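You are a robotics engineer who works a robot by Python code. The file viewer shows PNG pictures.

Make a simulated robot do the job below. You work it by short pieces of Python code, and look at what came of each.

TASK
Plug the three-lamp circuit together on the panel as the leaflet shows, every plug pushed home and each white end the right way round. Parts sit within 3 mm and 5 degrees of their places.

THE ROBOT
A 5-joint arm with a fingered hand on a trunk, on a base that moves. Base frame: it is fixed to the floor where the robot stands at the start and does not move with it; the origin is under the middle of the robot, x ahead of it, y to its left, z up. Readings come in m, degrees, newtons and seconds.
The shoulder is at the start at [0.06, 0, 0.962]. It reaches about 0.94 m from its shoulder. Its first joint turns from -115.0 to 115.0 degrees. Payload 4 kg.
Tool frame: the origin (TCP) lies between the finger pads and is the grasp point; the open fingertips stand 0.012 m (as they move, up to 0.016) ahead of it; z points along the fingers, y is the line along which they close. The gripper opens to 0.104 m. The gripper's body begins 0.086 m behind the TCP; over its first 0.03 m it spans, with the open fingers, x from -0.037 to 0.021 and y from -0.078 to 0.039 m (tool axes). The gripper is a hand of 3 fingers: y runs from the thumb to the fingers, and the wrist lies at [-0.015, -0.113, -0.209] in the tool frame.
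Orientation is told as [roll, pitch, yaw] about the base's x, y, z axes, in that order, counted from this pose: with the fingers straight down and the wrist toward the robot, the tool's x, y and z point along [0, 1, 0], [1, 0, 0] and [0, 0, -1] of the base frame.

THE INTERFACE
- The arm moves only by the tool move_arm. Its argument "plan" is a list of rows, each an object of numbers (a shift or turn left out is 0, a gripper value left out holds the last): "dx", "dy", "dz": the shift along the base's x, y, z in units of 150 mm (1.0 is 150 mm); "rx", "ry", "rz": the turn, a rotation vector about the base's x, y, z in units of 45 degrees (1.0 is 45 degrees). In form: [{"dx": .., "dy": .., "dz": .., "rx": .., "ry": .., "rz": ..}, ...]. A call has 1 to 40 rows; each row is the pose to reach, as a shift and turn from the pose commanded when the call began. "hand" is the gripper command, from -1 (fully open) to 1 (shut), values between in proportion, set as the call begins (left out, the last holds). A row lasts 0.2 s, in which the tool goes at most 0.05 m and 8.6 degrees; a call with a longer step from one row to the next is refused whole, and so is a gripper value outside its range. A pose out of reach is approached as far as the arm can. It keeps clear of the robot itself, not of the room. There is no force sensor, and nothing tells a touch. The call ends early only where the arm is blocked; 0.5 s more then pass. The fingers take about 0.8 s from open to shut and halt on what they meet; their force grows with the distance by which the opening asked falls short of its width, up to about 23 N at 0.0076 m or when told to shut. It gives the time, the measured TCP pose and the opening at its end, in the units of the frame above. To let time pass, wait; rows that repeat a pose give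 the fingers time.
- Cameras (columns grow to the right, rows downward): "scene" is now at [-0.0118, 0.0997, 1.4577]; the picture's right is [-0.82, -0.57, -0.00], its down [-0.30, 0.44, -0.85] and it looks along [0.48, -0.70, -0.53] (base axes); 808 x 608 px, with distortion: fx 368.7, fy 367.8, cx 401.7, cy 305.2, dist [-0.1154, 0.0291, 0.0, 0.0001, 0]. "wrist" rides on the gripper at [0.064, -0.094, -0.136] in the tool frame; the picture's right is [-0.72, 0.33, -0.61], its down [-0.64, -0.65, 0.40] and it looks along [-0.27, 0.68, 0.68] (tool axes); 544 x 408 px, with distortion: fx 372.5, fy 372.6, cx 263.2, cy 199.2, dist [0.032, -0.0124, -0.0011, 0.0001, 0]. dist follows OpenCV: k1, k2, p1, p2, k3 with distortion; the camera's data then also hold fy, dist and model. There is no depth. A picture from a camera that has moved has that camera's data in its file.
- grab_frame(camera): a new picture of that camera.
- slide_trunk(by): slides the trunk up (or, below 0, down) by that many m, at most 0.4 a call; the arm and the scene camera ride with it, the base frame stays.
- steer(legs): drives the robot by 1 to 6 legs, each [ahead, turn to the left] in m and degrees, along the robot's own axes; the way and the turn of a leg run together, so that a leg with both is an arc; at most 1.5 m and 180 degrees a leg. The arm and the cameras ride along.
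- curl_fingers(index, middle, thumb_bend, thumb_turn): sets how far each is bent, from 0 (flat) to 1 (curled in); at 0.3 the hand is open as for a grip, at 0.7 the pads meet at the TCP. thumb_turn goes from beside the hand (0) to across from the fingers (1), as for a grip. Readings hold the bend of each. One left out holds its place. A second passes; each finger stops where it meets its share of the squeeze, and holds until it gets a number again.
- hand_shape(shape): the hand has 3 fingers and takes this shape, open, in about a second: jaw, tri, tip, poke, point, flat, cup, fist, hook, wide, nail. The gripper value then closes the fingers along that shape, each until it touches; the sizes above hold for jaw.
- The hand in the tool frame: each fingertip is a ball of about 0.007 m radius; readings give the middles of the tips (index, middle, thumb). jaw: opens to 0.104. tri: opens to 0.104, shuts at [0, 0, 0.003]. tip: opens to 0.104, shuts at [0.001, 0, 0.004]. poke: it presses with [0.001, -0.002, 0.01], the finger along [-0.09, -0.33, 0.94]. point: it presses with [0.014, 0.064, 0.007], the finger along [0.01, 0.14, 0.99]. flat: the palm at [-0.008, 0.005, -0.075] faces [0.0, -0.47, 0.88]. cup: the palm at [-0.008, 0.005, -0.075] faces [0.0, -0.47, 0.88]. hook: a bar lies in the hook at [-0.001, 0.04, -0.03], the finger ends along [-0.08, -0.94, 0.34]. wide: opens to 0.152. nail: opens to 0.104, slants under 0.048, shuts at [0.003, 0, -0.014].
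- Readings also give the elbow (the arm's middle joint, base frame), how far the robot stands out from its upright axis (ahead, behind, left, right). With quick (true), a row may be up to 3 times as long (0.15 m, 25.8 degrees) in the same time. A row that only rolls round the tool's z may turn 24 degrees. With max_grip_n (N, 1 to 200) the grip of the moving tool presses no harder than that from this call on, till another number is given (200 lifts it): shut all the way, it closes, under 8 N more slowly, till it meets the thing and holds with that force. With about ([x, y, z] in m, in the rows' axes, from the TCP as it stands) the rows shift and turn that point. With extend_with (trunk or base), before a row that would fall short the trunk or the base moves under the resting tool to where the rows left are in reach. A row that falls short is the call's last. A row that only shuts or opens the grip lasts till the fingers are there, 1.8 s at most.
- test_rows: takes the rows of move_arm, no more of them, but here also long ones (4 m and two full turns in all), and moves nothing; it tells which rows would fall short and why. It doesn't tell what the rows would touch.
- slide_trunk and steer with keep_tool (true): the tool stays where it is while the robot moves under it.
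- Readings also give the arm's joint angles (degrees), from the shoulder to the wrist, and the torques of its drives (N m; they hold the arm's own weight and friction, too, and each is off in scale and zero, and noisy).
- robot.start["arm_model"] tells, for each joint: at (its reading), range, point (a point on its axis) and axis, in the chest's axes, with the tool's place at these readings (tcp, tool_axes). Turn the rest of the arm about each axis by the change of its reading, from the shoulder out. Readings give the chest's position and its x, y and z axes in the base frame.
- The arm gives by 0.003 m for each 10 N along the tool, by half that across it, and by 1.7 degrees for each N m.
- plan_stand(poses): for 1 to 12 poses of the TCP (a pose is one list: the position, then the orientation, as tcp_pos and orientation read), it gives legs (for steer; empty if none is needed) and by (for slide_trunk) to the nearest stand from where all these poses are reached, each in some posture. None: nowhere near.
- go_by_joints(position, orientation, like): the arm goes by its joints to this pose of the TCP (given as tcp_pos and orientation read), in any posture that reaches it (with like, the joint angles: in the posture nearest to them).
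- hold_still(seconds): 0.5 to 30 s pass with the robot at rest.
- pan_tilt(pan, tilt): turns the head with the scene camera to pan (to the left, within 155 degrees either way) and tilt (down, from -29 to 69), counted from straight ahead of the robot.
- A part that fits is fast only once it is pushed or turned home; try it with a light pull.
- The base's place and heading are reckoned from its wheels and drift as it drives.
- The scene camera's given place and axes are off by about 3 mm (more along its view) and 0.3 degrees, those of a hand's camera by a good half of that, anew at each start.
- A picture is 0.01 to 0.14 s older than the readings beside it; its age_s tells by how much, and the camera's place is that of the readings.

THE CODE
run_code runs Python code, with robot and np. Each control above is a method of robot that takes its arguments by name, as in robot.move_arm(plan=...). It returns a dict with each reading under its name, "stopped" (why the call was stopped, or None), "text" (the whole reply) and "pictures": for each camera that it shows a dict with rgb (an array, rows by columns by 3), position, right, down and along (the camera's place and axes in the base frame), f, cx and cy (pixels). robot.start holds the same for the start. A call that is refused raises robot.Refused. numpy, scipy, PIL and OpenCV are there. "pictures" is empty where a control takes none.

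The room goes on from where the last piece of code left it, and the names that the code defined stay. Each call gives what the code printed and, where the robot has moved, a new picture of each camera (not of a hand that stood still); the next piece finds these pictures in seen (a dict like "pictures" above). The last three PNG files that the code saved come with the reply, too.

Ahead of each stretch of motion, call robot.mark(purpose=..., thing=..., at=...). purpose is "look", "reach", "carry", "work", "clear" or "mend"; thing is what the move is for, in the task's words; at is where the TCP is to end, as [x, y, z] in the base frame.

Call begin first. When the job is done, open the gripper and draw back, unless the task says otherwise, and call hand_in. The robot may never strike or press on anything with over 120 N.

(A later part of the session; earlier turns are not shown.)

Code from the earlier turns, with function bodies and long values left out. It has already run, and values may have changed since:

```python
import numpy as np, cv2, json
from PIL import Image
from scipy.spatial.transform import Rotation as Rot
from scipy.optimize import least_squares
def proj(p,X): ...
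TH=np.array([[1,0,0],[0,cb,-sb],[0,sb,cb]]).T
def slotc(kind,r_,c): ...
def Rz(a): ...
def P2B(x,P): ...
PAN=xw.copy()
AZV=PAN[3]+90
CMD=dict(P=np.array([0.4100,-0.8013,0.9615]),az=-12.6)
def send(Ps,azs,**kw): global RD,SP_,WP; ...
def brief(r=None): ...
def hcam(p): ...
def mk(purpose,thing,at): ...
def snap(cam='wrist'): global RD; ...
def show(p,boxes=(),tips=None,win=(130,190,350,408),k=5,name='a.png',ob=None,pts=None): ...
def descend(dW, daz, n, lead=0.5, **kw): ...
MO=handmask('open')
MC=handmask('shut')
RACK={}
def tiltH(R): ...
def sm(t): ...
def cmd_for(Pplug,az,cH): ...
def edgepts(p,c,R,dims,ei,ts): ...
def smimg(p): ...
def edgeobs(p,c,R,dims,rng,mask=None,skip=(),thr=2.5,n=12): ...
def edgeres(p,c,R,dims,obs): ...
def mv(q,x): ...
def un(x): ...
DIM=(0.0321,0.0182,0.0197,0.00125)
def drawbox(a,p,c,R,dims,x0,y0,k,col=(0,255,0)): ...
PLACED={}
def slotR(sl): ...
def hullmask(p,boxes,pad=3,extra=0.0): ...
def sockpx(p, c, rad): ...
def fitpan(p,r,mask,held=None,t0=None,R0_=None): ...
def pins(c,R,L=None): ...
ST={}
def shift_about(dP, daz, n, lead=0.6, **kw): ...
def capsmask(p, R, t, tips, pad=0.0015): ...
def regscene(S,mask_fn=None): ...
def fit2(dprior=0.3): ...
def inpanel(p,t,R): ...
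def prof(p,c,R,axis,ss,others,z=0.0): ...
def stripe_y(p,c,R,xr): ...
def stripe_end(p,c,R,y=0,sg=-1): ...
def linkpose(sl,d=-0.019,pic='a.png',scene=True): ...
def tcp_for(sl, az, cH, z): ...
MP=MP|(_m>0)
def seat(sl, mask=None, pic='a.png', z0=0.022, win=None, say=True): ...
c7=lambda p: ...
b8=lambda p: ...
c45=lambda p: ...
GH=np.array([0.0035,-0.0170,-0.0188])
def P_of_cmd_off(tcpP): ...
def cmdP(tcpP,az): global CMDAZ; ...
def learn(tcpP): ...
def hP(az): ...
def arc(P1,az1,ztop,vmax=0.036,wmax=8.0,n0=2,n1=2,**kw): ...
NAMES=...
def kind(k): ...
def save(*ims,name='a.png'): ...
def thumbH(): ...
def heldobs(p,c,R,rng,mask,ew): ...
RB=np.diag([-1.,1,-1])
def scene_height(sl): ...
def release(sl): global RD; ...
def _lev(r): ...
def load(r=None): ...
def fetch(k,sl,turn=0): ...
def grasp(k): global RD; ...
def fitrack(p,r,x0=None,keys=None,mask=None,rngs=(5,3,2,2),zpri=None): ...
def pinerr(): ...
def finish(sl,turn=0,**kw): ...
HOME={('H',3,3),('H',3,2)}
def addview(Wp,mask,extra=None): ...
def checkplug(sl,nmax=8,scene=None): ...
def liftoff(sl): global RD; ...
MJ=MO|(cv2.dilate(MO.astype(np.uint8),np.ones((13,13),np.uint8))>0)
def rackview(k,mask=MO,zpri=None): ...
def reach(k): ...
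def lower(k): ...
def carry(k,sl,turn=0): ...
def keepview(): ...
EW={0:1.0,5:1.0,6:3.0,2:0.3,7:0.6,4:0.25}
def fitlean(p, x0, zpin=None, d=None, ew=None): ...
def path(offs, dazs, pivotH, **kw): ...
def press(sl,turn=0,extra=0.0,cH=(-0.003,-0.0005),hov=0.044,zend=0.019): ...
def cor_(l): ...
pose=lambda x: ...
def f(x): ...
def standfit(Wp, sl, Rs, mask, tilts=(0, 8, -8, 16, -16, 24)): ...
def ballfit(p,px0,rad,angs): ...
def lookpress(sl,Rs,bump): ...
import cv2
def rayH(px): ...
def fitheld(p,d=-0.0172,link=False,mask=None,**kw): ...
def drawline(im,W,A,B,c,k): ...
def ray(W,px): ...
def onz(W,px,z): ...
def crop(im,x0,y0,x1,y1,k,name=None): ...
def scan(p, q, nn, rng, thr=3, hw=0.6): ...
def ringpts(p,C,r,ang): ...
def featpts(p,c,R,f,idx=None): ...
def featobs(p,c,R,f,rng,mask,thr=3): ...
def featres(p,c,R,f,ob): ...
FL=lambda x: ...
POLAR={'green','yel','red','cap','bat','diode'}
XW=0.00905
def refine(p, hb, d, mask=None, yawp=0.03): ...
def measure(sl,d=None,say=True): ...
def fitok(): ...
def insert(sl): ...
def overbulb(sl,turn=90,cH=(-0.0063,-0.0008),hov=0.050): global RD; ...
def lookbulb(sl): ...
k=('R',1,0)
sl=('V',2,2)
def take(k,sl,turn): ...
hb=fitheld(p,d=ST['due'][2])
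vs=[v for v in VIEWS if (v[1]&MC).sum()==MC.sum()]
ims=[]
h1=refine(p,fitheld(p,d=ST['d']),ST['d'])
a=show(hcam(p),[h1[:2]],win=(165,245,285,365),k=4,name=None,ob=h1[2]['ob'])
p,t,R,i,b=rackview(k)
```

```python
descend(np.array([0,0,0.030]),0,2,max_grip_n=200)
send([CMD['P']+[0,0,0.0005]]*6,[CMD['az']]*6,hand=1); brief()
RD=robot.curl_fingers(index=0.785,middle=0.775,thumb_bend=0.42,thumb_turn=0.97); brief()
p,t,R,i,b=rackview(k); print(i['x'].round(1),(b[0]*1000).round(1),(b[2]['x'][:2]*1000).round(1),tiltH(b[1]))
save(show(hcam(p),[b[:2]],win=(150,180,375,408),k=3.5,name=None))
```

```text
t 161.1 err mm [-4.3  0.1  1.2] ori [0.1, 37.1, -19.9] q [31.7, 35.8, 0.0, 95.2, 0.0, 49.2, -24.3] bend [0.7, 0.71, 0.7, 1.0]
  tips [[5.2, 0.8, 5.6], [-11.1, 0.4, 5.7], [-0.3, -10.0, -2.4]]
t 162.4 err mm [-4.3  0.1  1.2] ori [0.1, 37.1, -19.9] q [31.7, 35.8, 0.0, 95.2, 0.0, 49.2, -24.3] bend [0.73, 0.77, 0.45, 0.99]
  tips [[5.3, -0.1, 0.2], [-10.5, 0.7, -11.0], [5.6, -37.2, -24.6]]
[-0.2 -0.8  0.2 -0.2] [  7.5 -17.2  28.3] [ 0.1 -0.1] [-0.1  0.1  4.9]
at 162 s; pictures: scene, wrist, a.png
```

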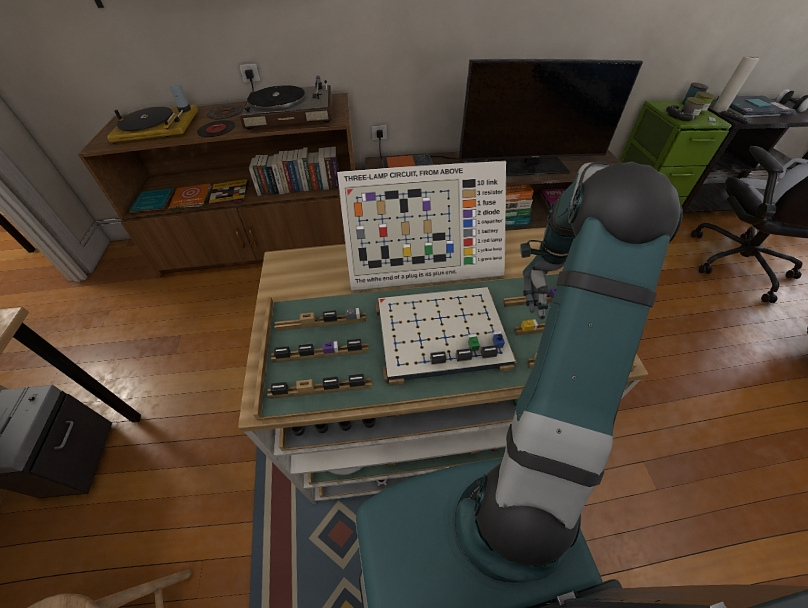

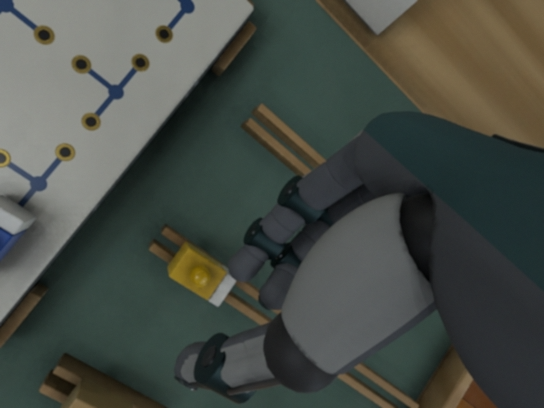

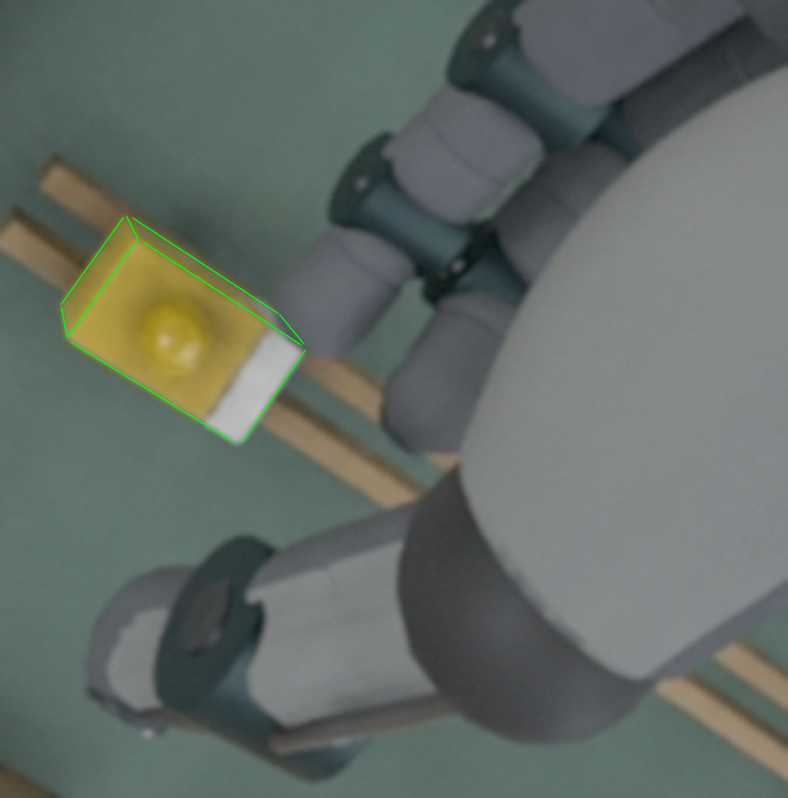

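```python
for _ in range(4):
    if RD['bend'][0]>=0.77: break
    RD=robot.hold_still(seconds=0.7)
brief(); rackview(k)
GH[1]=-0.0162
mk('mend','yellow lamp in its rack, gripped anew',P2B(PAN,RACK[k]-hP(CMD['az'])@GH))
b=lower(k); save(b)
assert abs(ST['due'][2]+0.019)<0.0015 and RD['bend'][2]>0.38
c=grasp(k); save(b,c)
```

```text
t 163.1 err mm [-4.3  0.1  1.2] ori [0.1, 37.1, -19.9] q [31.7, 35.8, 0.0, 95.2, 0.0, 49.2, -24.3] bend [0.77, 0.77, 0.46, 1.0]
  tips [[5.3, -2.0, -9.4], [-10.5, 0.7, -11.0], [5.6, -37.2, -24.6]]
t 164.6 err mm [-2.7  1.1  1.5] ori [0.1, 37.2, -18.1] q [31.4, 40.4, 0.0, 96.0, 0.0, 43.9, -25.8] bend [0.78, 0.77, 0.45, 0.97]
  tips [[4.8, -1.6, -13.2], [-10.5, 0.7, -11.0], [4.2, -40.1, -26.4]]
 rack fit [ 1.1 -1.1  0.4 -0.6] 148 4 0.33 | due [  7.  -17.7 -18.2] seen [  6.6 -17.8 -18.2] lean [-3.3 -0.8  2.5] load [ 0. -2.]
t 165.8 err mm [-2.6  1.   1.5] ori [0.2, 37.2, -18.1] q [31.4, 40.5, 0.0, 95.9, 0.0, 43.9, -25.8] bend [0.78, 0.77, 0.54, 0.98]
  tips [[4.8, -1.6, -13.2], [-10.5, 0.7, -11.0], [3.0, -32.9, -18.8]]
 in rack: held [  6.9 -16.8 -18.2] lean [-0.6 -0.4  2.8] [-0.0, -0.0, -0.0, -0.4, -0.4, 0.8]
at 166 s; pictures: scene, wrist, a.png
```

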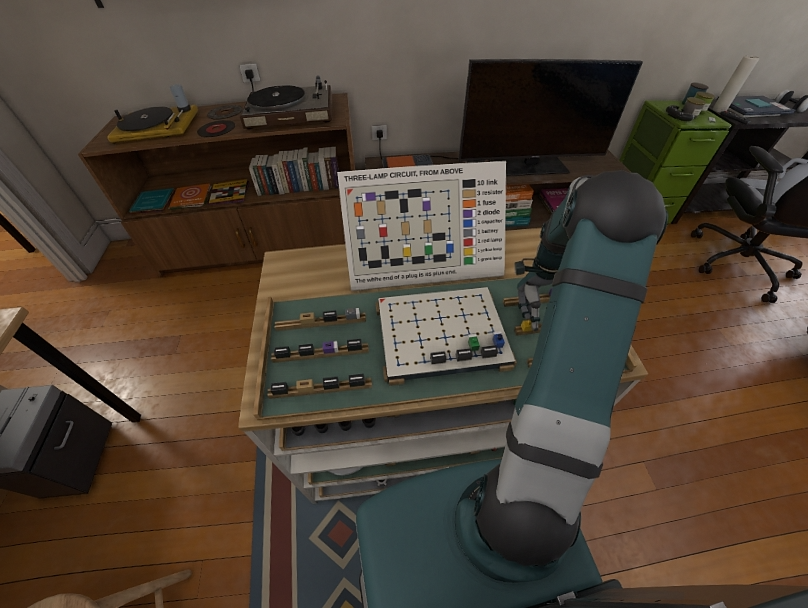

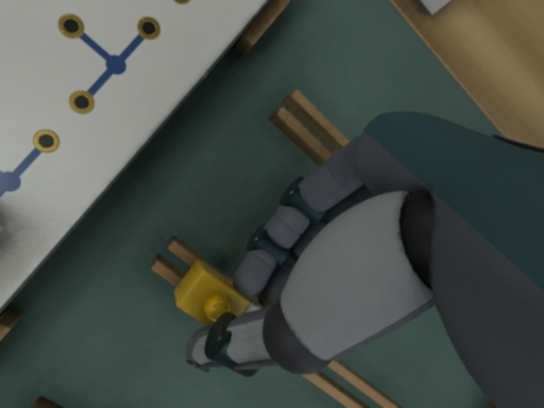

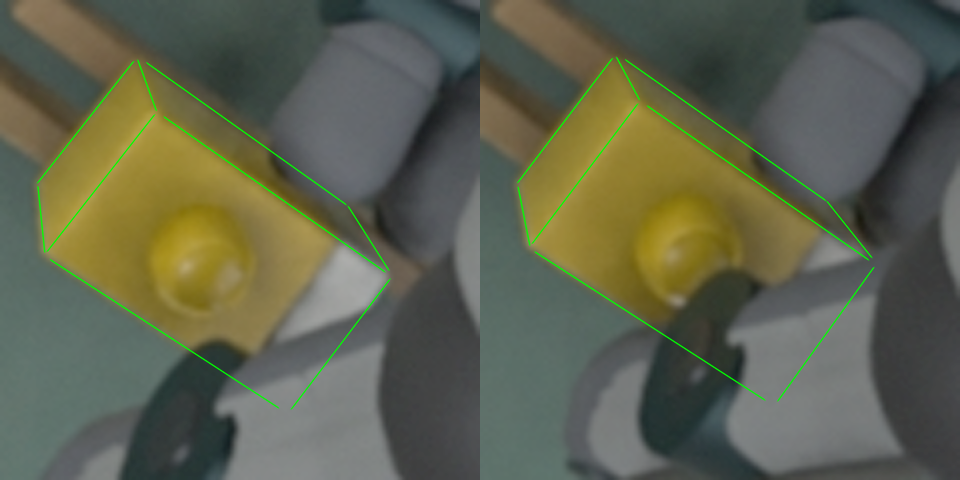

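```python
def carry(k,sl,turn=0,yaw=3.9,h=-0.0178):
    az=AZV+turn-yaw; cH=np.array([ST['hb'][0][0]+0.0005,h,ST['d']])
    g=slotc(*sl)+[0,0,DIM[2]+0.010+0.0055]-hP(az)@cH
    mk('carry',NAMES[kind(k)]+' to its place on the panel',P2B(PAN,g-[0,0,0.009]))
    arc(cmdP(g,az),az,cmdP(np.r_[g[:2],0.054],az)[2]); brief()
    del RACK[k]; ST['kind']=kind(k)
ST['d']=ST['due'][2]+0.0022
carry(k,sl,90,yaw=1.5); a=measure(sl); learn(ST['tcpP']); keepview(); save(a)
print(checkplug(('V',2,4)),checkplug(('V',2,3)))
```

```text
t 169.7 err mm [-3.   2.5  1.1] ori [0.0, 37.1, 71.5] q [-2.1, 22.7, 0.0, 121.9, 0.0, 35.4, -81.9] bend [0.77, 0.77, 0.55, 0.98]
  tips [[5.1, -1.3, -11.7], [-10.5, 0.7, -11.0], [3.1, -32.1, -16.9]]
 held [  6.8 -16.  -16. ] lean [ 1.7 -0.5  2.9] [-0.0, -0.0, -0.0, 0.1, -0.4, (6, 0.19)] | panel 8 0.06
 top [-1.5  0.3 34.5] pins [-0.6  0.   4.8] yaw 1.1 tcpP [-17.3 -49.4  18.5] tq [  0.27 -13.43  -4.97   0.24]
{'gap': np.float64(0.5), 'sd': np.float64(0.58), 'xy': [-0.3, -0.7], 'turn': [-0.8, -1.1, 0.4], 'views': 3} {'gap': np.float64(1.4), 'sd': np.float64(0.87), 'xy': [-0.4, -0.4], 'turn': [-0.1, -0.1, 0.2], 'views': 2}
at 170 s; pictures: scene, wrist, a.png
```

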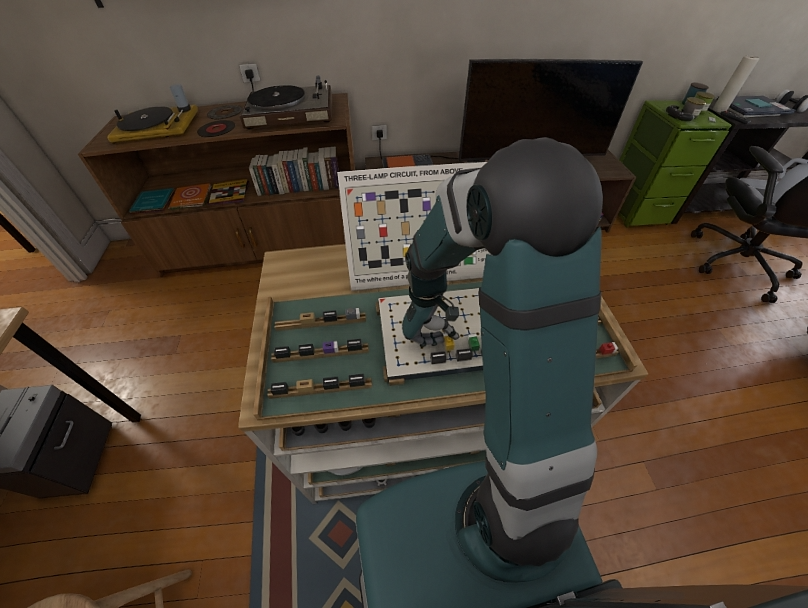

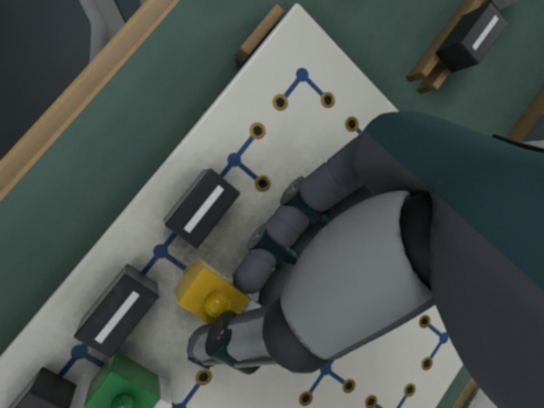

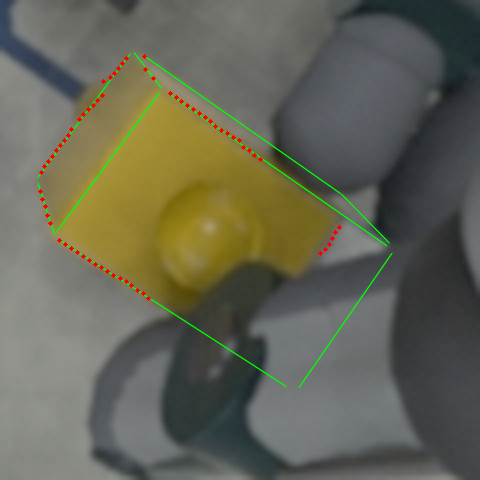

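```python
a=insert(sl); save(a)
assert np.hypot(*pinerr()[:2])<0.0009 and np.hypot(*ST['top'][:2])<0.0028, 'pins'
b=release(sl); save(a,b)
assert np.abs(ST['stand'][0]-slotc(*sl))[:2].max()<0.003, 'stand'
c=overbulb(sl); save(a,b,c)
```

```text
held [  6.  -17.1 -15.8] lean [-0.8 -3.8  2.5] [-0.0, 0.0, 0.0, 0.5, -0.3, (4, 0.13)] | panel 7 0.06
 top [ 0.6  1.7 27. ] pins [ 0.1 -0.3 -2.6] yaw -0.0 tcpP [-16.2 -48.5  11.2] tq [  0.76 -11.05  -3.93   0.26]
 load [1. 1.]
 stands: top [-0.7  1.4 27. ] turns [-6.4  2.4 -0.8] pins [ 2.7  0.1 -2.5] 0.25 tcpP [-18.2 -48.5  33.2]
t 174.9 err mm [-4.2  0.1  1.2] ori [-0.1, 37.0, 72.6] q [0.3, 16.5, 0.0, 124.6, 0.0, 38.8, -85.6] bend [0.72, 0.72, 0.46, 0.97]
  tips [[6.1, 0.4, 2.4], [-11.0, 2.9, 2.1], [4.1, -38.4, -23.4]]
 tips over slot [[0.5, -12.7, 46.6], [-1.9, 4.4, 47.1], [39.3, -11.1, 72.6]] tcpP [  0.9 -63.6  49.1] 4 0.03
at 175 s; pictures: scene, wrist, a.png
```

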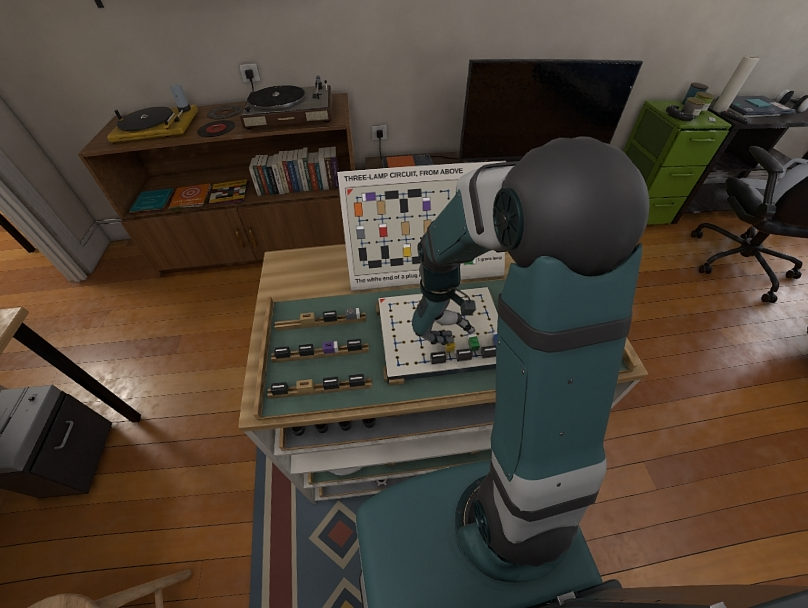

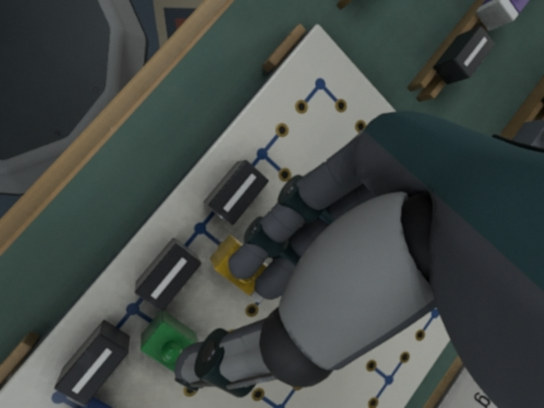

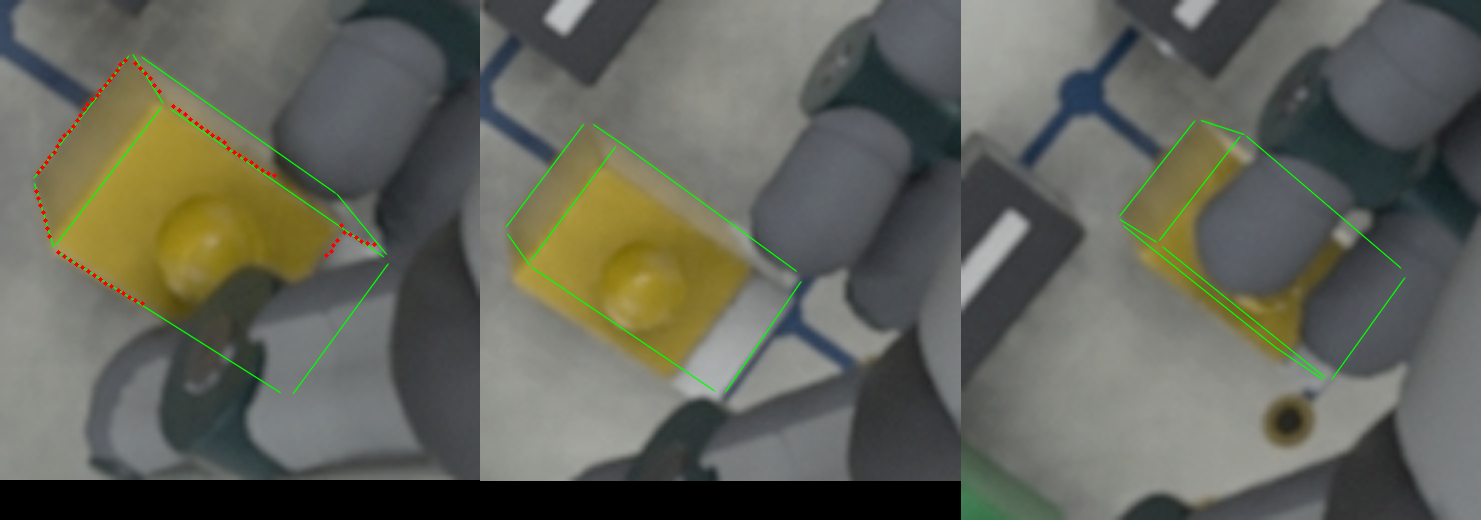

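```python
def leanfit(Wp,sl,Rs,z=0.027,mask=None,ew=None):
    mask=MP if mask is None else mask; ew=ew or {0:1,5:1,6:2}; best=None
    def pose(x):
        Rr=Rs@Rot.from_euler('xy',x[:2],degrees=True).as_matrix(); return slotc(*sl)+np.r_[x[2:4]*1e-3,z-0.0277]+Rr@[0,0,0.0277],Rr
    for a in (0,5,-5,10,-10):
        x=np.array([a,0,0,0.])
        for rng in (3.5,2.5,2):
            ob=heldobs(Wp,*pose(x),rng,mask,ew)
            x=least_squares(lambda x:np.r_[edgeres(Wp,*pose(x),DIM,ob),x[2:]*2.5,x[1]*.3],x,loss='soft_l1',f_scale=.4).x
        e=edgeres(Wp,*pose(x),DIM,ob); sc=sum(min(o[4],25)*o[5]*np.exp(-(v/o[5]/.7)**2) for o,v in zip(ob,e))
        if best is None or sc>best[0]: best=(sc,x,ob)
    return (*pose(best[1]),best[1],best[2])
c,Rr,x,ob=leanfit(ST['Wp'],sl,ST['Rs']); print(x.round(1),((c-slotc(*sl))*1000).round(1))
save(show(ST['Wp'],[],win=(185,215,285,315),k=6,name=None),show(ST['Wp'],[(c,Rr)],win=(185,215,285,315),k=6,name=None,ob=ob))
```

```text
[ 3.7  3.1  0.  -0. ] [ 1.8  1.4 26.9]
at 175 s; pictures: a.png
```

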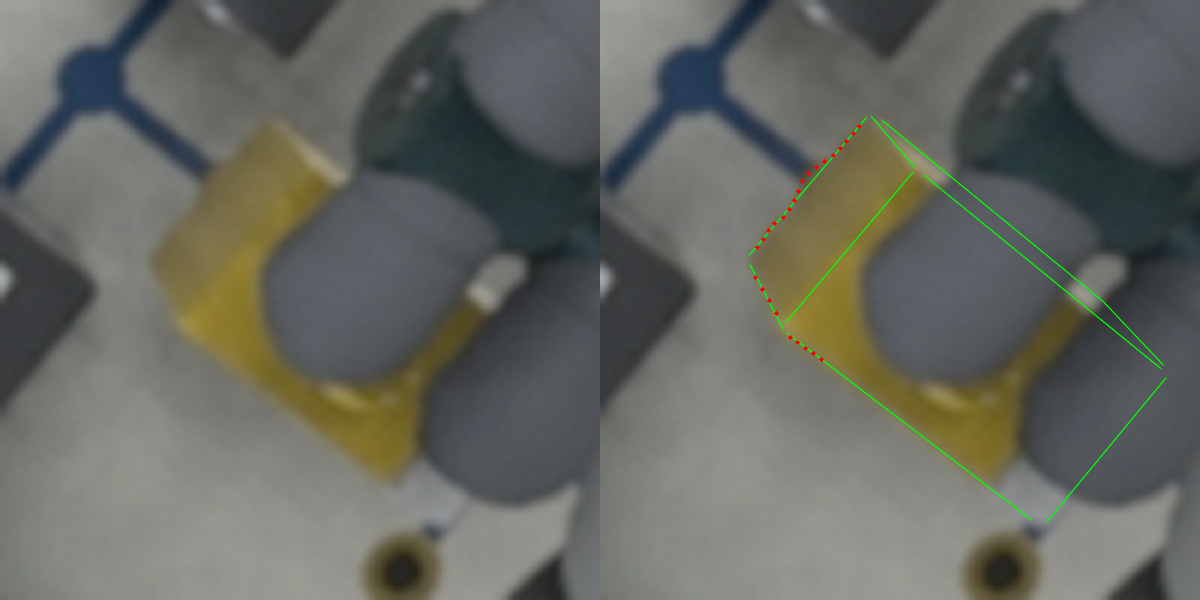

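```python
def lookbulb(sl):
    p,_=snap(); t,R,i=fitpan(p,RD,MJ); Wp=inpanel(p,t,R); tips=np.array(RD['fingertips'])@TH; tp=(tips-t)@R-slotc(*sl)
    ST.update(p=p,t=t,R=R,tcpP=R.T@(-t),Wp=Wp,tp=tp); gap=np.linalg.norm(tp[0]-tp[1])/2
    z=float(np.clip(tp[:2,2].mean()-max(np.sqrt(max(.0112**2-gap**2,0))+.0033,.0067),0.0197,0.027))
    c,Rr,x,ob=leanfit(Wp,sl,ST['Rs'],z); ST['lean']=x; ST['ptop']=c-slotc(*sl)
    print(' lean,play',x.round(1),'top',(ST['ptop']*1000).round(1),'tips',(tp[:2]*1000).round(1).tolist(),'tcpP',(ST['tcpP']*1000).round(1),'tq',np.array(RD['joint torques'])[[0,1,3,5]],load().round(0),i['n'])
    return show(Wp,[(c,Rr)],win=(180,215,290,325),k=4.5,name=None)
mk('work','press the yellow lamp home',P2B(PAN,ST['tcpP']+[0,0,-0.019]))
path([(2,1.2,-3.5),(3.2,2.0,-7),(3.2,1.8,-11),(3.0,1.2,-15)],[0]*4,[0,0,0]); brief()
save(lookbulb(sl))
```

```text
t 176.1 err mm [-2.4  1.3  5. ] ori [-0.2, 37.1, 73.0] q [0.5, 18.3, 0.0, 124.7, 0.0, 36.9, -86.3] bend [0.72, 0.72, 0.46, 0.97]
  tips [[5.8, 1.1, 0.9], [-10.3, 2.9, 1.8], [4.1, -38.4, -23.4]]
 lean,play [-3.9 -0.7  0.3 -0.4] top [-1.6 -0.8 24.8] tips [[1.4, -11.0, 36.3], [-0.5, 5.1, 35.5]] tcpP [  2.4 -62.2  37.3] tq [ 0.37 -8.3  -3.67 -0.07] [0. 4.] 5
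at 176 s; pictures: scene, wrist, a.png
```

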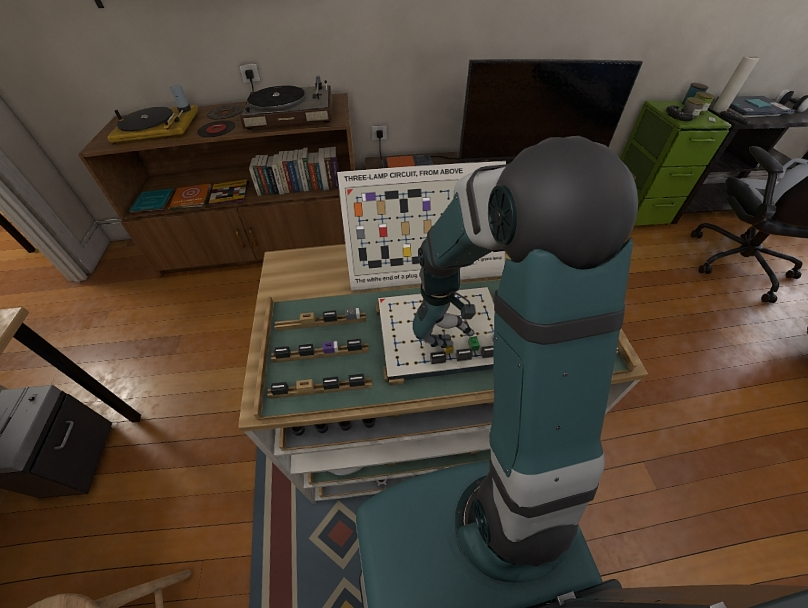

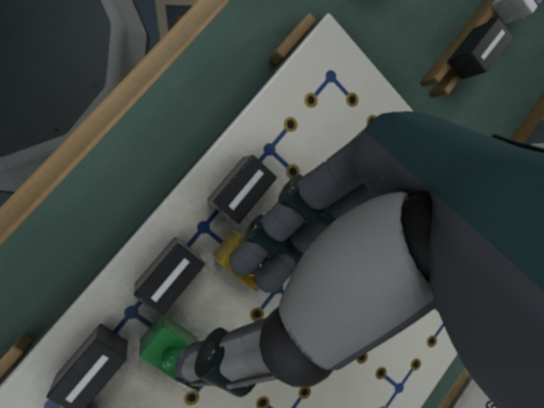

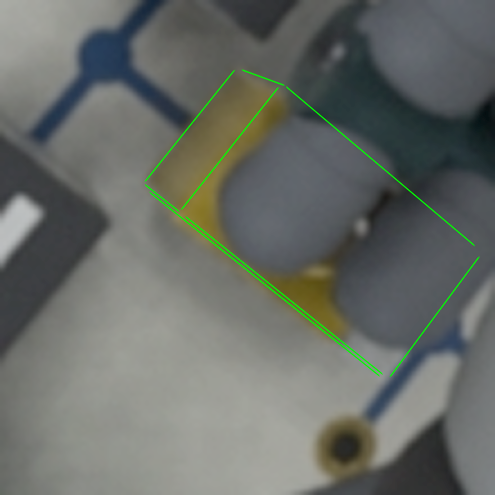

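```python
path([(1.2,-0.2,-1.5),(2.0,-0.8,-5),(2.2,-1.5,-8.5),(1.8,-2.2,-11.5),(1.5,-2.6,-14)],[0]*5,[0,0,0]); brief()
save(lookbulb(sl)); b=seat(sl,pic=None)
```

```text
t 177.9 err mm [-1.5  1.1  8.1] ori [-0.6, 36.9, 72.8] q [0.7, 19.3, 0.0, 125.5, 0.0, 34.8, -86.6] bend [0.73, 0.74, 0.46, 0.97]
  tips [[5.1, 0.1, -1.1], [-10.6, 0.8, -3.6], [4.1, -38.4, -23.4]]
 lean,play [ 4.6  0.  -0.1  0.1] top [ 2.2  0.1 19.6] tips [[4.1, -12.2, 27.9], [3.3, 3.5, 30.6]] tcpP [  4.2 -64.1  26.8] tq [-0.99 -3.12  0.34  0.44] [ 3. 17.] 5
Traceback (most recent call last):
  File "code18", line 17, in fitbox
    o=least_squares(f,x[free]/sc[free],loss='cauchy',f_scale=max(.35,rng/4)); x[free]=o.x*sc[free]
  File "code18", line 15, in f
    z=x.copy(); z[free]=y*sc[free]; e=edgeres(p,*pose(z),dims,ob)
                                      ~~~~~~~^^^^^^^^^^^^^^^^^^^^
  File "code35", line 45, in edgeres
    X=edgepts(p,c,R,dims,[o[0] for o in obs],[o[1] for o in obs])
  File "code35", line 5, in edgepts
    X=A+np.asarray(ts)[:,None]*(B-A); v=R.T@(p['position']-c)-X
                                        ~~~~~~~~~~~~~~~~~~~~~^~
ValueError: operands could not be broadcast together with shapes (3,) (0,0)
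at 178 s; pictures: scene, wrist, a.png
```

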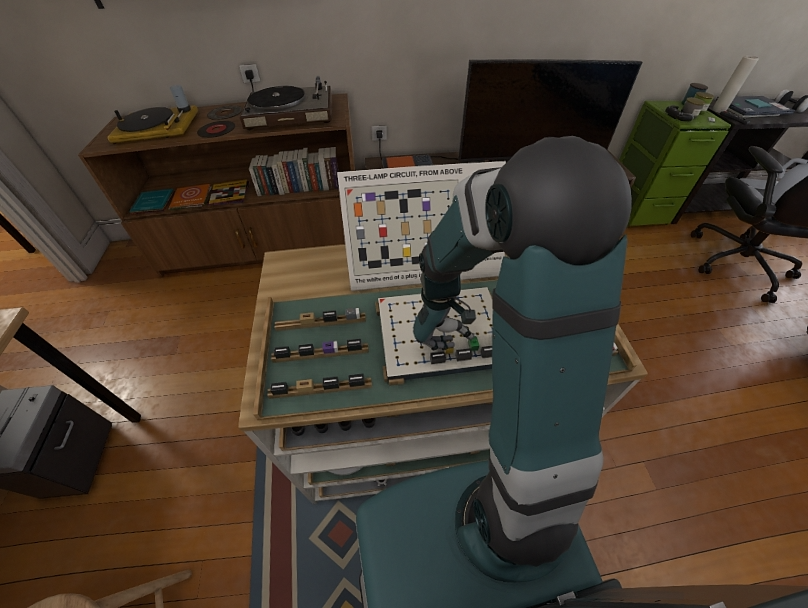

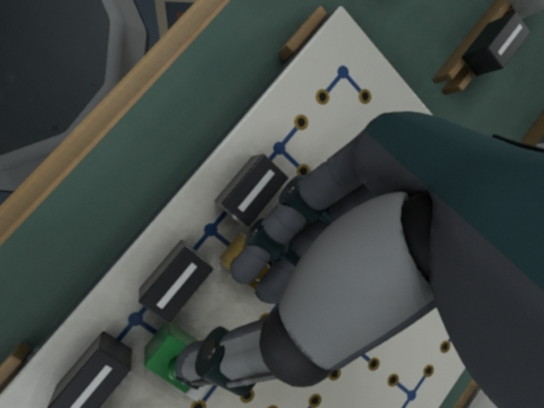

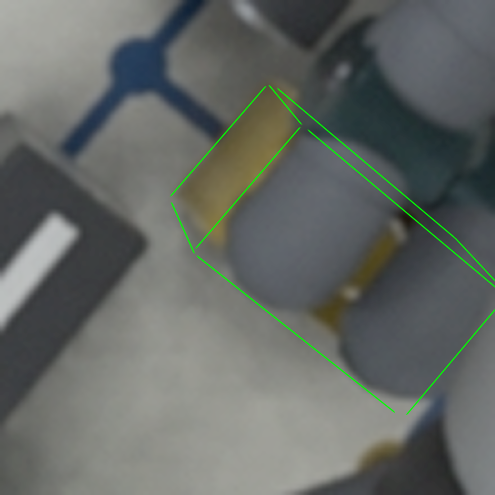

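```python
Wp=ST['Wp']; M0=np.zeros_like(MP)
ims=[show(Wp,[],win=(205,218,275,288),k=8,name=None)]
for z in (0.0197,0.022):
    c,Rr,x,ob=leanfit(Wp,sl,ST['Rs'],z,mask=M0,ew={5:1,6:2}); print(z,x.round(1),np.abs(edgeres(Wp,c,Rr,DIM,ob)).mean())
    ims.append(show(Wp,[(c,Rr)],win=(205,218,275,288),k=8,name=None,ob=ob))
save(*ims)
```

```text
0.0197 [ 4.7  0.1 -0.1  0.1] 0.3030927105595962
0.022 [ 3.6 -2.3 -0.  -0. ] 0.20658820440993872
at 178 s; pictures: a.png
```

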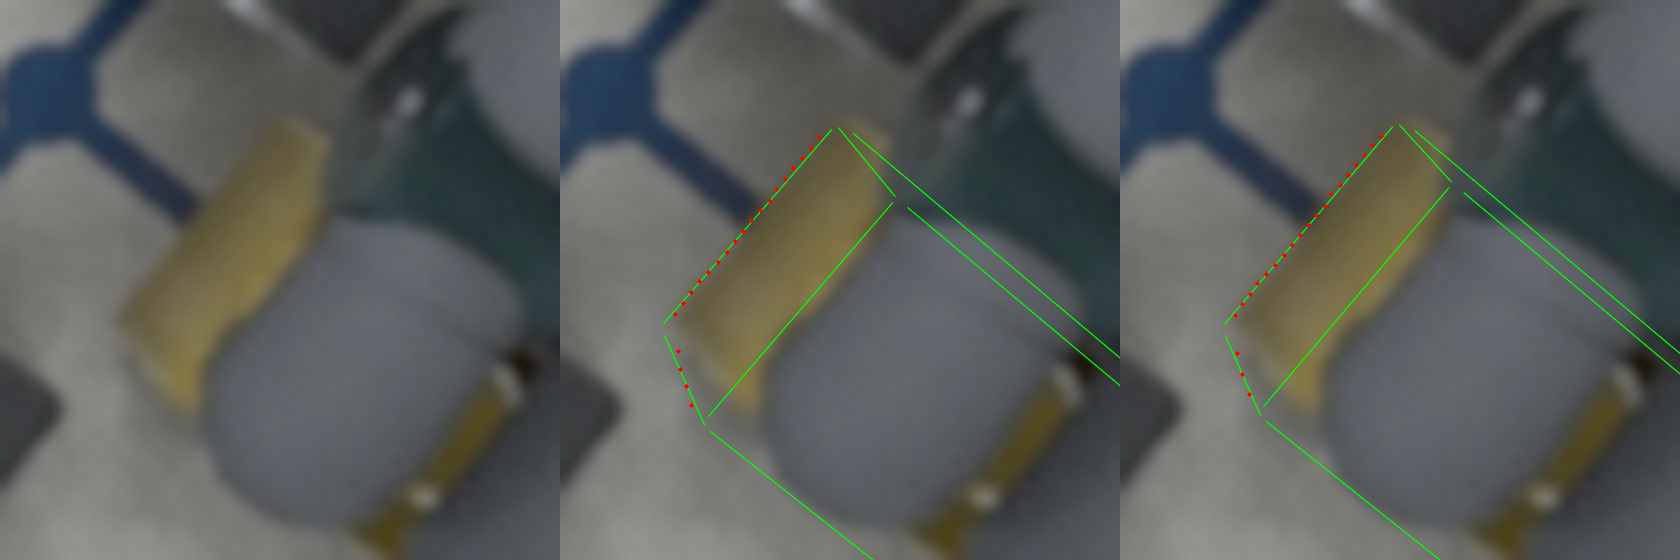

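```python
c0=slotc(*sl)+[0,0,0.0197]
ims=[show(Wp,[(c0,ST['Rs'])],win=(205,218,275,288),k=8,name=None)]
Rr=ST['Rs']@Rot.from_euler('x',-3,degrees=True).as_matrix()
ims.append(show(Wp,[(slotc(*sl)+[0,0,-0.004]+Rr@[0,0,0.0242],Rr)],win=(205,218,275,288),k=8,name=None)); save(*ims)
```

```text
at 178 s; pictures: a.png
```

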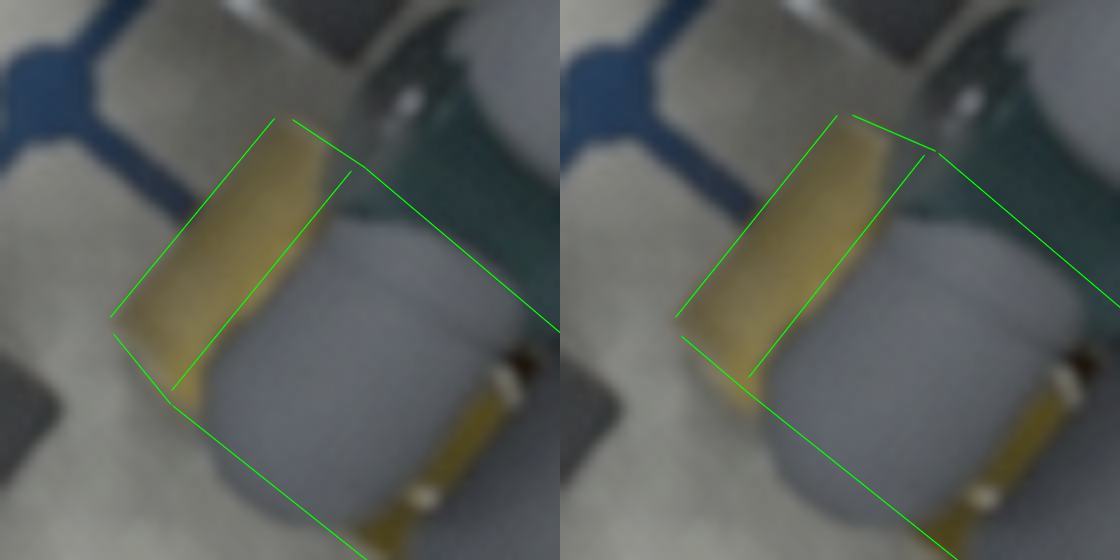

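```python
def liftoff(sl,reset=False):
    global RD
    HOME.add(sl)
    mk('clear',NAMES[PLACED[sl]]+' pressed home',P2B(PAN,ST['tcpP']+[0,0,0.026]))
    if reset: send([CMD['P']+[0,0,z] for z in (0.012,0.023,0.029,0.032,0.034)],[CMD['az']]*5,hand=1,max_grip_n=200); brief()
    else: descend(np.array([0,0,0.034]),0,2,max_grip_n=200)
    RD=robot.curl_fingers(index=0.785,middle=0.775,thumb_bend=0.42,thumb_turn=0.97)
    p,_=snap(); t,R,i=fitpan(p,RD,MJ); Wp=inpanel(p,t,R); addview(Wp,MJ); ST['tcpP']=R.T@(-t); learn(ST['tcpP']+[0,0,0.0012])
    return Wp
Wl=liftoff(sl,True); brief(); a0=show(Wl,[(slotc(*sl)+[0,0,.0197],slotR(sl))],win=(165,205,285,325),k=4,name=None)
k=('R',2,0); sl=('V',1,3); print(kind(k)); GH[0]=0.004
a=reach(k); save(a0,a)
```

```text
t 179.4 err mm [-3.4  0.6  2. ] ori [-0.1, 36.9, 73.1] q [0.7, 15.6, 0.0, 124.7, 0.0, 39.6, -86.5] bend [0.7, 0.71, 0.68, 1.0]
  tips [[5.7, -0.7, 5.0], [-11.1, 0.2, 4.4], [-0.7, -10.9, -4.0]]
t 180.7 err mm [-3.5  0.5  1.8] ori [-0.1, 36.9, 73.1] q [0.7, 15.6, 0.0, 124.7, 0.0, 39.6, -86.5] bend [0.66, 0.77, 0.45, 0.98]
  tips [[6.0, 3.6, 9.6], [-9.5, 0.9, -10.5], [4.7, -37.4, -24.6]]
res
t 184.4 err mm [-4.5  1.2  4.8] ori [0.1, 37.2, -20.0] q [36.6, 26.6, 0.0, 113.3, 0.0, 40.3, -29.1] bend [0.78, 0.77, 0.48, 1.0]
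  tips [[5.1, -2.1, -13.3], [-9.5, 0.9, -10.5], [4.7, -37.4, -24.6]]
 rack fit [ 0.6 -0.5 -0.9  0. ] 164 0 0.23 | plug [  3.7 -17.8  18.7] own shift [0.1 0. ] lean [-0.2  0.1  3.5] 82 0.16
at 184 s; pictures: scene, wrist, a.png
```

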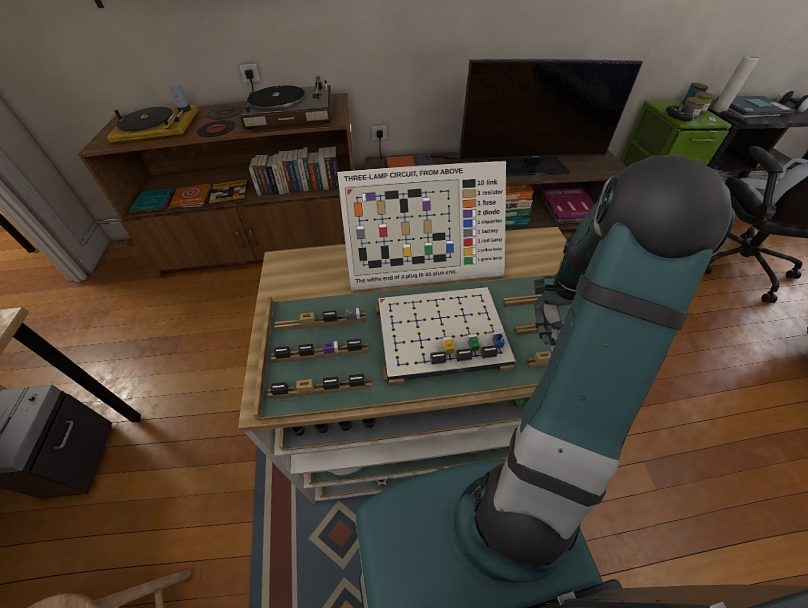

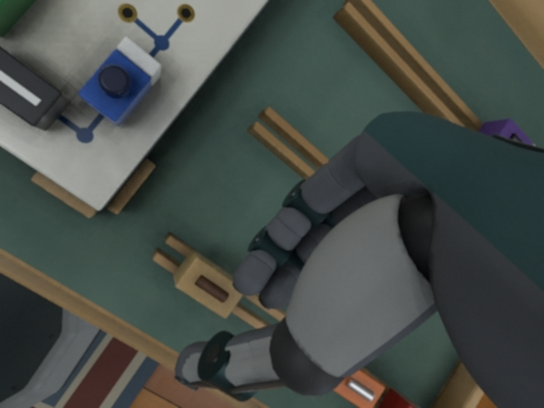

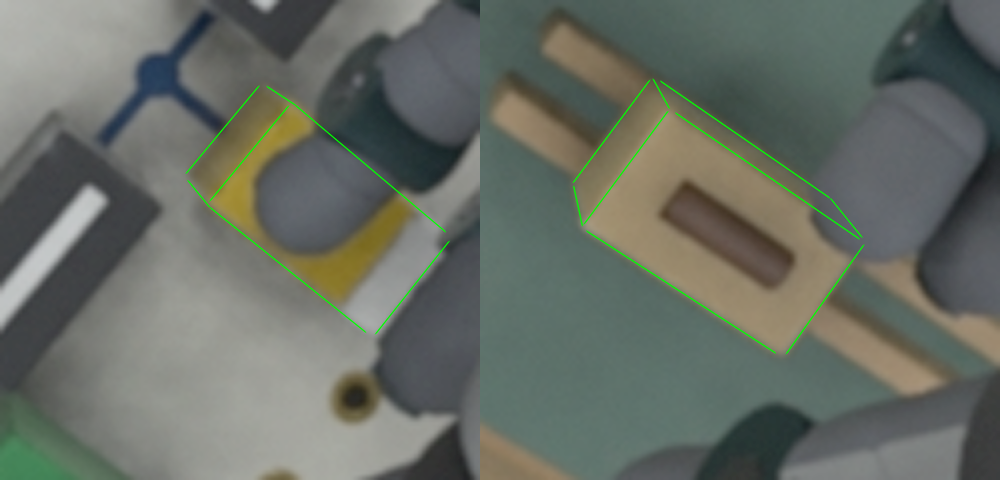

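```python
def calend(x0=-0.0085,hw=0.0016):
    Hc=hcam(ST['p']); c,R=ST['rk'][:2]; x=np.array([x0*1e3]); F=lambda x:('line',np.array([x[0]*1e-3,-hw,0]),np.array([x[0]*1e-3,hw,0]),7)
    for rng in (5,2.5):
        ob=featobs(Hc,c,R,F(x),rng,MO,5); x=least_squares(lambda x:featres(Hc,c,R,F(x),ob),x,loss='soft_l1',f_scale=.3).x
    print('end at',x,len(ob),featres(Hc,c,R,F(x),ob).round(2)); return x[0]*1e-3
FEAT={'res':calend()}
def refine(p,hb,d,mask=None,yawp=.03,kd=None):
    # refit with a sharp mark on the top (edge of the white band, end of the cylinder) in place of the rounded top edge
    kd=kd or ST['kind']; Hc=hcam(p); mask=MC if mask is None else mask; white=kd not in FEAT
    f=('line',np.array([XW,-7.5e-3,0]),np.array([XW,7.5e-3,0]),24) if white else ('line',np.array([FEAT[kd],-1.6e-3,0]),np.array([FEAT[kd],1.6e-3,0]),7)
    def pose(x): return np.array([x[0]*1e-3,x[1]*1e-3,d]),RB@Rz(x[4])@Rot.from_euler('xy',[-x[2],-x[3]],degrees=True).as_matrix()
    tl=tiltH(hb[1]); x=np.array([hb[0][0]*1e3,hb[0][1]*1e3,0,0,tl[2]])
    x=least_squares(lambda x:np.r_[(pose(x)[0]-hb[0])[:2]*1e3,(pose(x)[1]-hb[1]).ravel()*30],x).x
    ew={k:v for k,v in EW.items() if k!=4}
    for rng in (4,2.5,2):
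        c,R=pose(x); ob=heldobs(Hc,c,R,min(rng,2.5),mask,ew); im=Hc['rgb'].astype(float); ow=[]
        for o in featobs(Hc,c,R,f,rng,mask if white else np.zeros_like(mask),6):
            sg=np.sign((proj(Hc,c+R@[.012,0,0])[0]-proj(Hc,c)[0])@o[2])
            w,b_=[im[tuple(np.round(o[1]+s*sg*o[2]*2.5).astype(int)[::-1])] for s in (1,-1)]
            if not white or(w.min()>b_.min()+8 and w.min()>.8*w.max() and w.mean()>70): ow.append(o)
        def fr(x):
            c,R=pose(x); return np.r_[edgeres(Hc,c,R,DIM,ob),featres(Hc,c,R,f,ow)*1.2,(x[3]+1)*.1,(x[2]-2)*.03,(x[4]-2)*yawp]
        x=least_squares(fr,x,loss='soft_l1',f_scale=.4).x
    c,R=pose(x); e=edgeres(Hc,c,R,DIM,ob); ew_=featres(Hc,c,R,f,ow)
    per={ei:round(float(np.mean([v/o[5] for o,v in zip(ob,e) if o[0]==ei])),1) for ei in EW if any(o[0]==ei for o in ob)}; per['w']=(len(ow),round(float(ew_.std()),2) if ow else None)
    return c,R,dict(n=len(ob),med=round(float(np.median(abs(e))),2),ob=ob+[(9,0,o[1]) for o in ow],e=e,per=per,nw=len(ow))
POLAR|={'res'}
Wr_=inpanel(ST['p'],ST['t'],ST['R']); addview(Wr_,MO)
b=lower(k); save(b)
assert abs(ST['due'][2]+0.019)<0.0015 and RD['bend'][2]>0.38
c=grasp(k); save(b,c)
h1=refine(ST['gp'],ST['hb'],ST['due'][2],kd='res'); print((h1[0]*1000).round(1),tiltH(h1[1]),h1[2]['per'])
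```

```text
end at [-8.9824] 7 [-0.02  0.07  0.1   0.06 -0.01 -0.06 -0.15]
t 185.8 err mm [-3.3  1.7  2.1] ori [0.1, 37.2, -20.0] q [36.6, 31.2, 0.0, 113.9, 0.0, 35.1, -29.2] bend [0.78, 0.77, 0.45, 0.97]
  tips [[5.1, -2.1, -13.3], [-9.5, 0.9, -10.5], [4.0, -39.3, -26.0]]
 rack fit [ 1.1 -0.6  1.2  0. ] 81 0 0.22 | due [  3.6 -17.2 -19.4] seen [  3.2 -17.2 -19.4] lean [0.6 0.  3.2] load [ 0. -2.]
t 187.1 err mm [-2.6  1.7  4. ] ori [0.1, 37.2, -20.0] q [36.6, 31.1, 0.0, 113.9, 0.0, 35.2, -29.2] bend [0.78, 0.77, 0.55, 0.98]
  tips [[4.9, -1.9, -13.7], [-9.5, 0.9, -10.5], [3.5, -33.3, -19.2]]
 in rack: held [  3.6 -16.7 -19.4] lean [0.4 0.1 2.6] [-0.0, -0.1, -0.1, -0.4, -0.3, 0.6]
[  3.7 -16.7 -19.4] [0.5 0.3 2.3] {0: 0.1, 5: -0.1, 6: 0.0, 2: -0.3, 7: -0.1, 'w': (7, 0.05)}
at 187 s; pictures: scene, wrist, a.png
```

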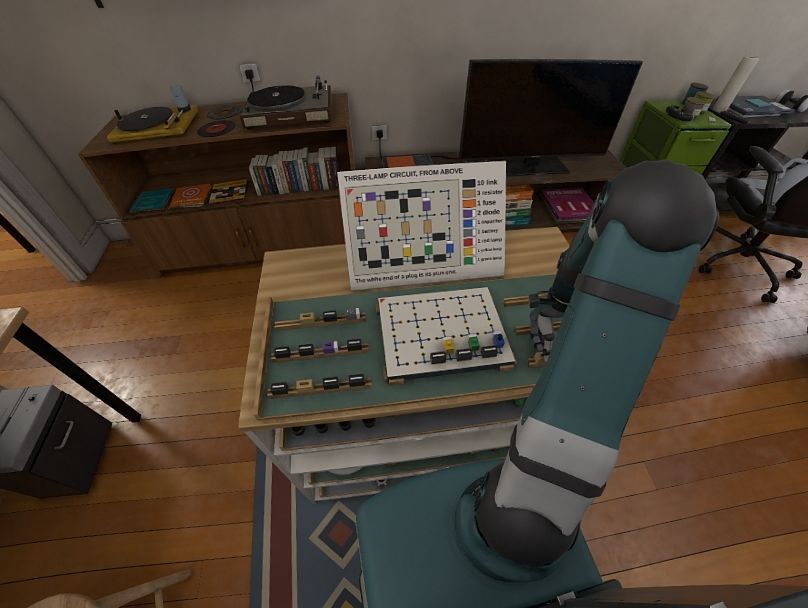

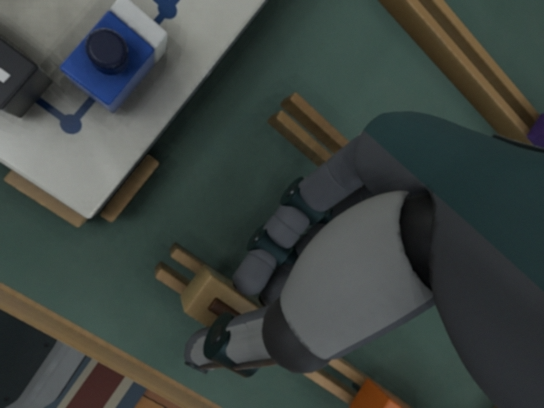

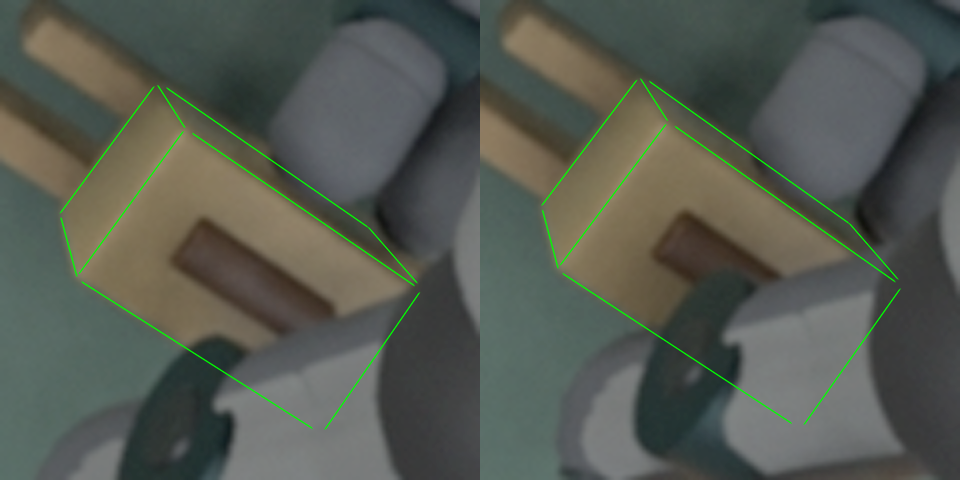

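```python
ST['d']=ST['due'][2]+0.0022
carry(k,sl,90,yaw=3.0); a=measure(sl); learn(ST['tcpP']); keepview(); save(a)
b=insert(sl); save(a,b)
```

```text
t 191.1 err mm [-3.8  1.8  1.2] ori [0.1, 37.0, 70.0] q [5.8, 29.1, 0.0, 110.9, 0.0, 40.2, -88.4] bend [0.78, 0.77, 0.54, 0.98]
  tips [[5.7, -2.2, -13.0], [-9.5, 0.9, -10.5], [4.6, -32.6, -18.3]]
 held [  4.1 -15.9 -17.2] lean [ 6.2 -0.6  2.6] [-0.2, 0.0, -0.2, 0.3, 1.1, (7, 0.02)] | panel 18 0.06
 top [-2.4 -0.  35.3] pins [ 0.8 -0.6  5.7] yaw -0.5 tcpP [38.9  4.9 18.1] tq [  0.36 -15.23  -5.32   0.24]
 held [  3.9 -17.  -18.1] lean [ 1.3 -1.   3.4] [-0.5, 0.0, -0.1, 0.4, 0.0, (7, 0.12)] | panel 17 0.07
 top [-1.   0.6 27. ] pins [-0.3  0.  -2.7] yaw 0.8 tcpP [39.2  5.3  8.9] tq [  1.01 -13.23  -5.16   0.17]
 load [0. 1.]
at 192 s; pictures: scene, wrist, a.png
```

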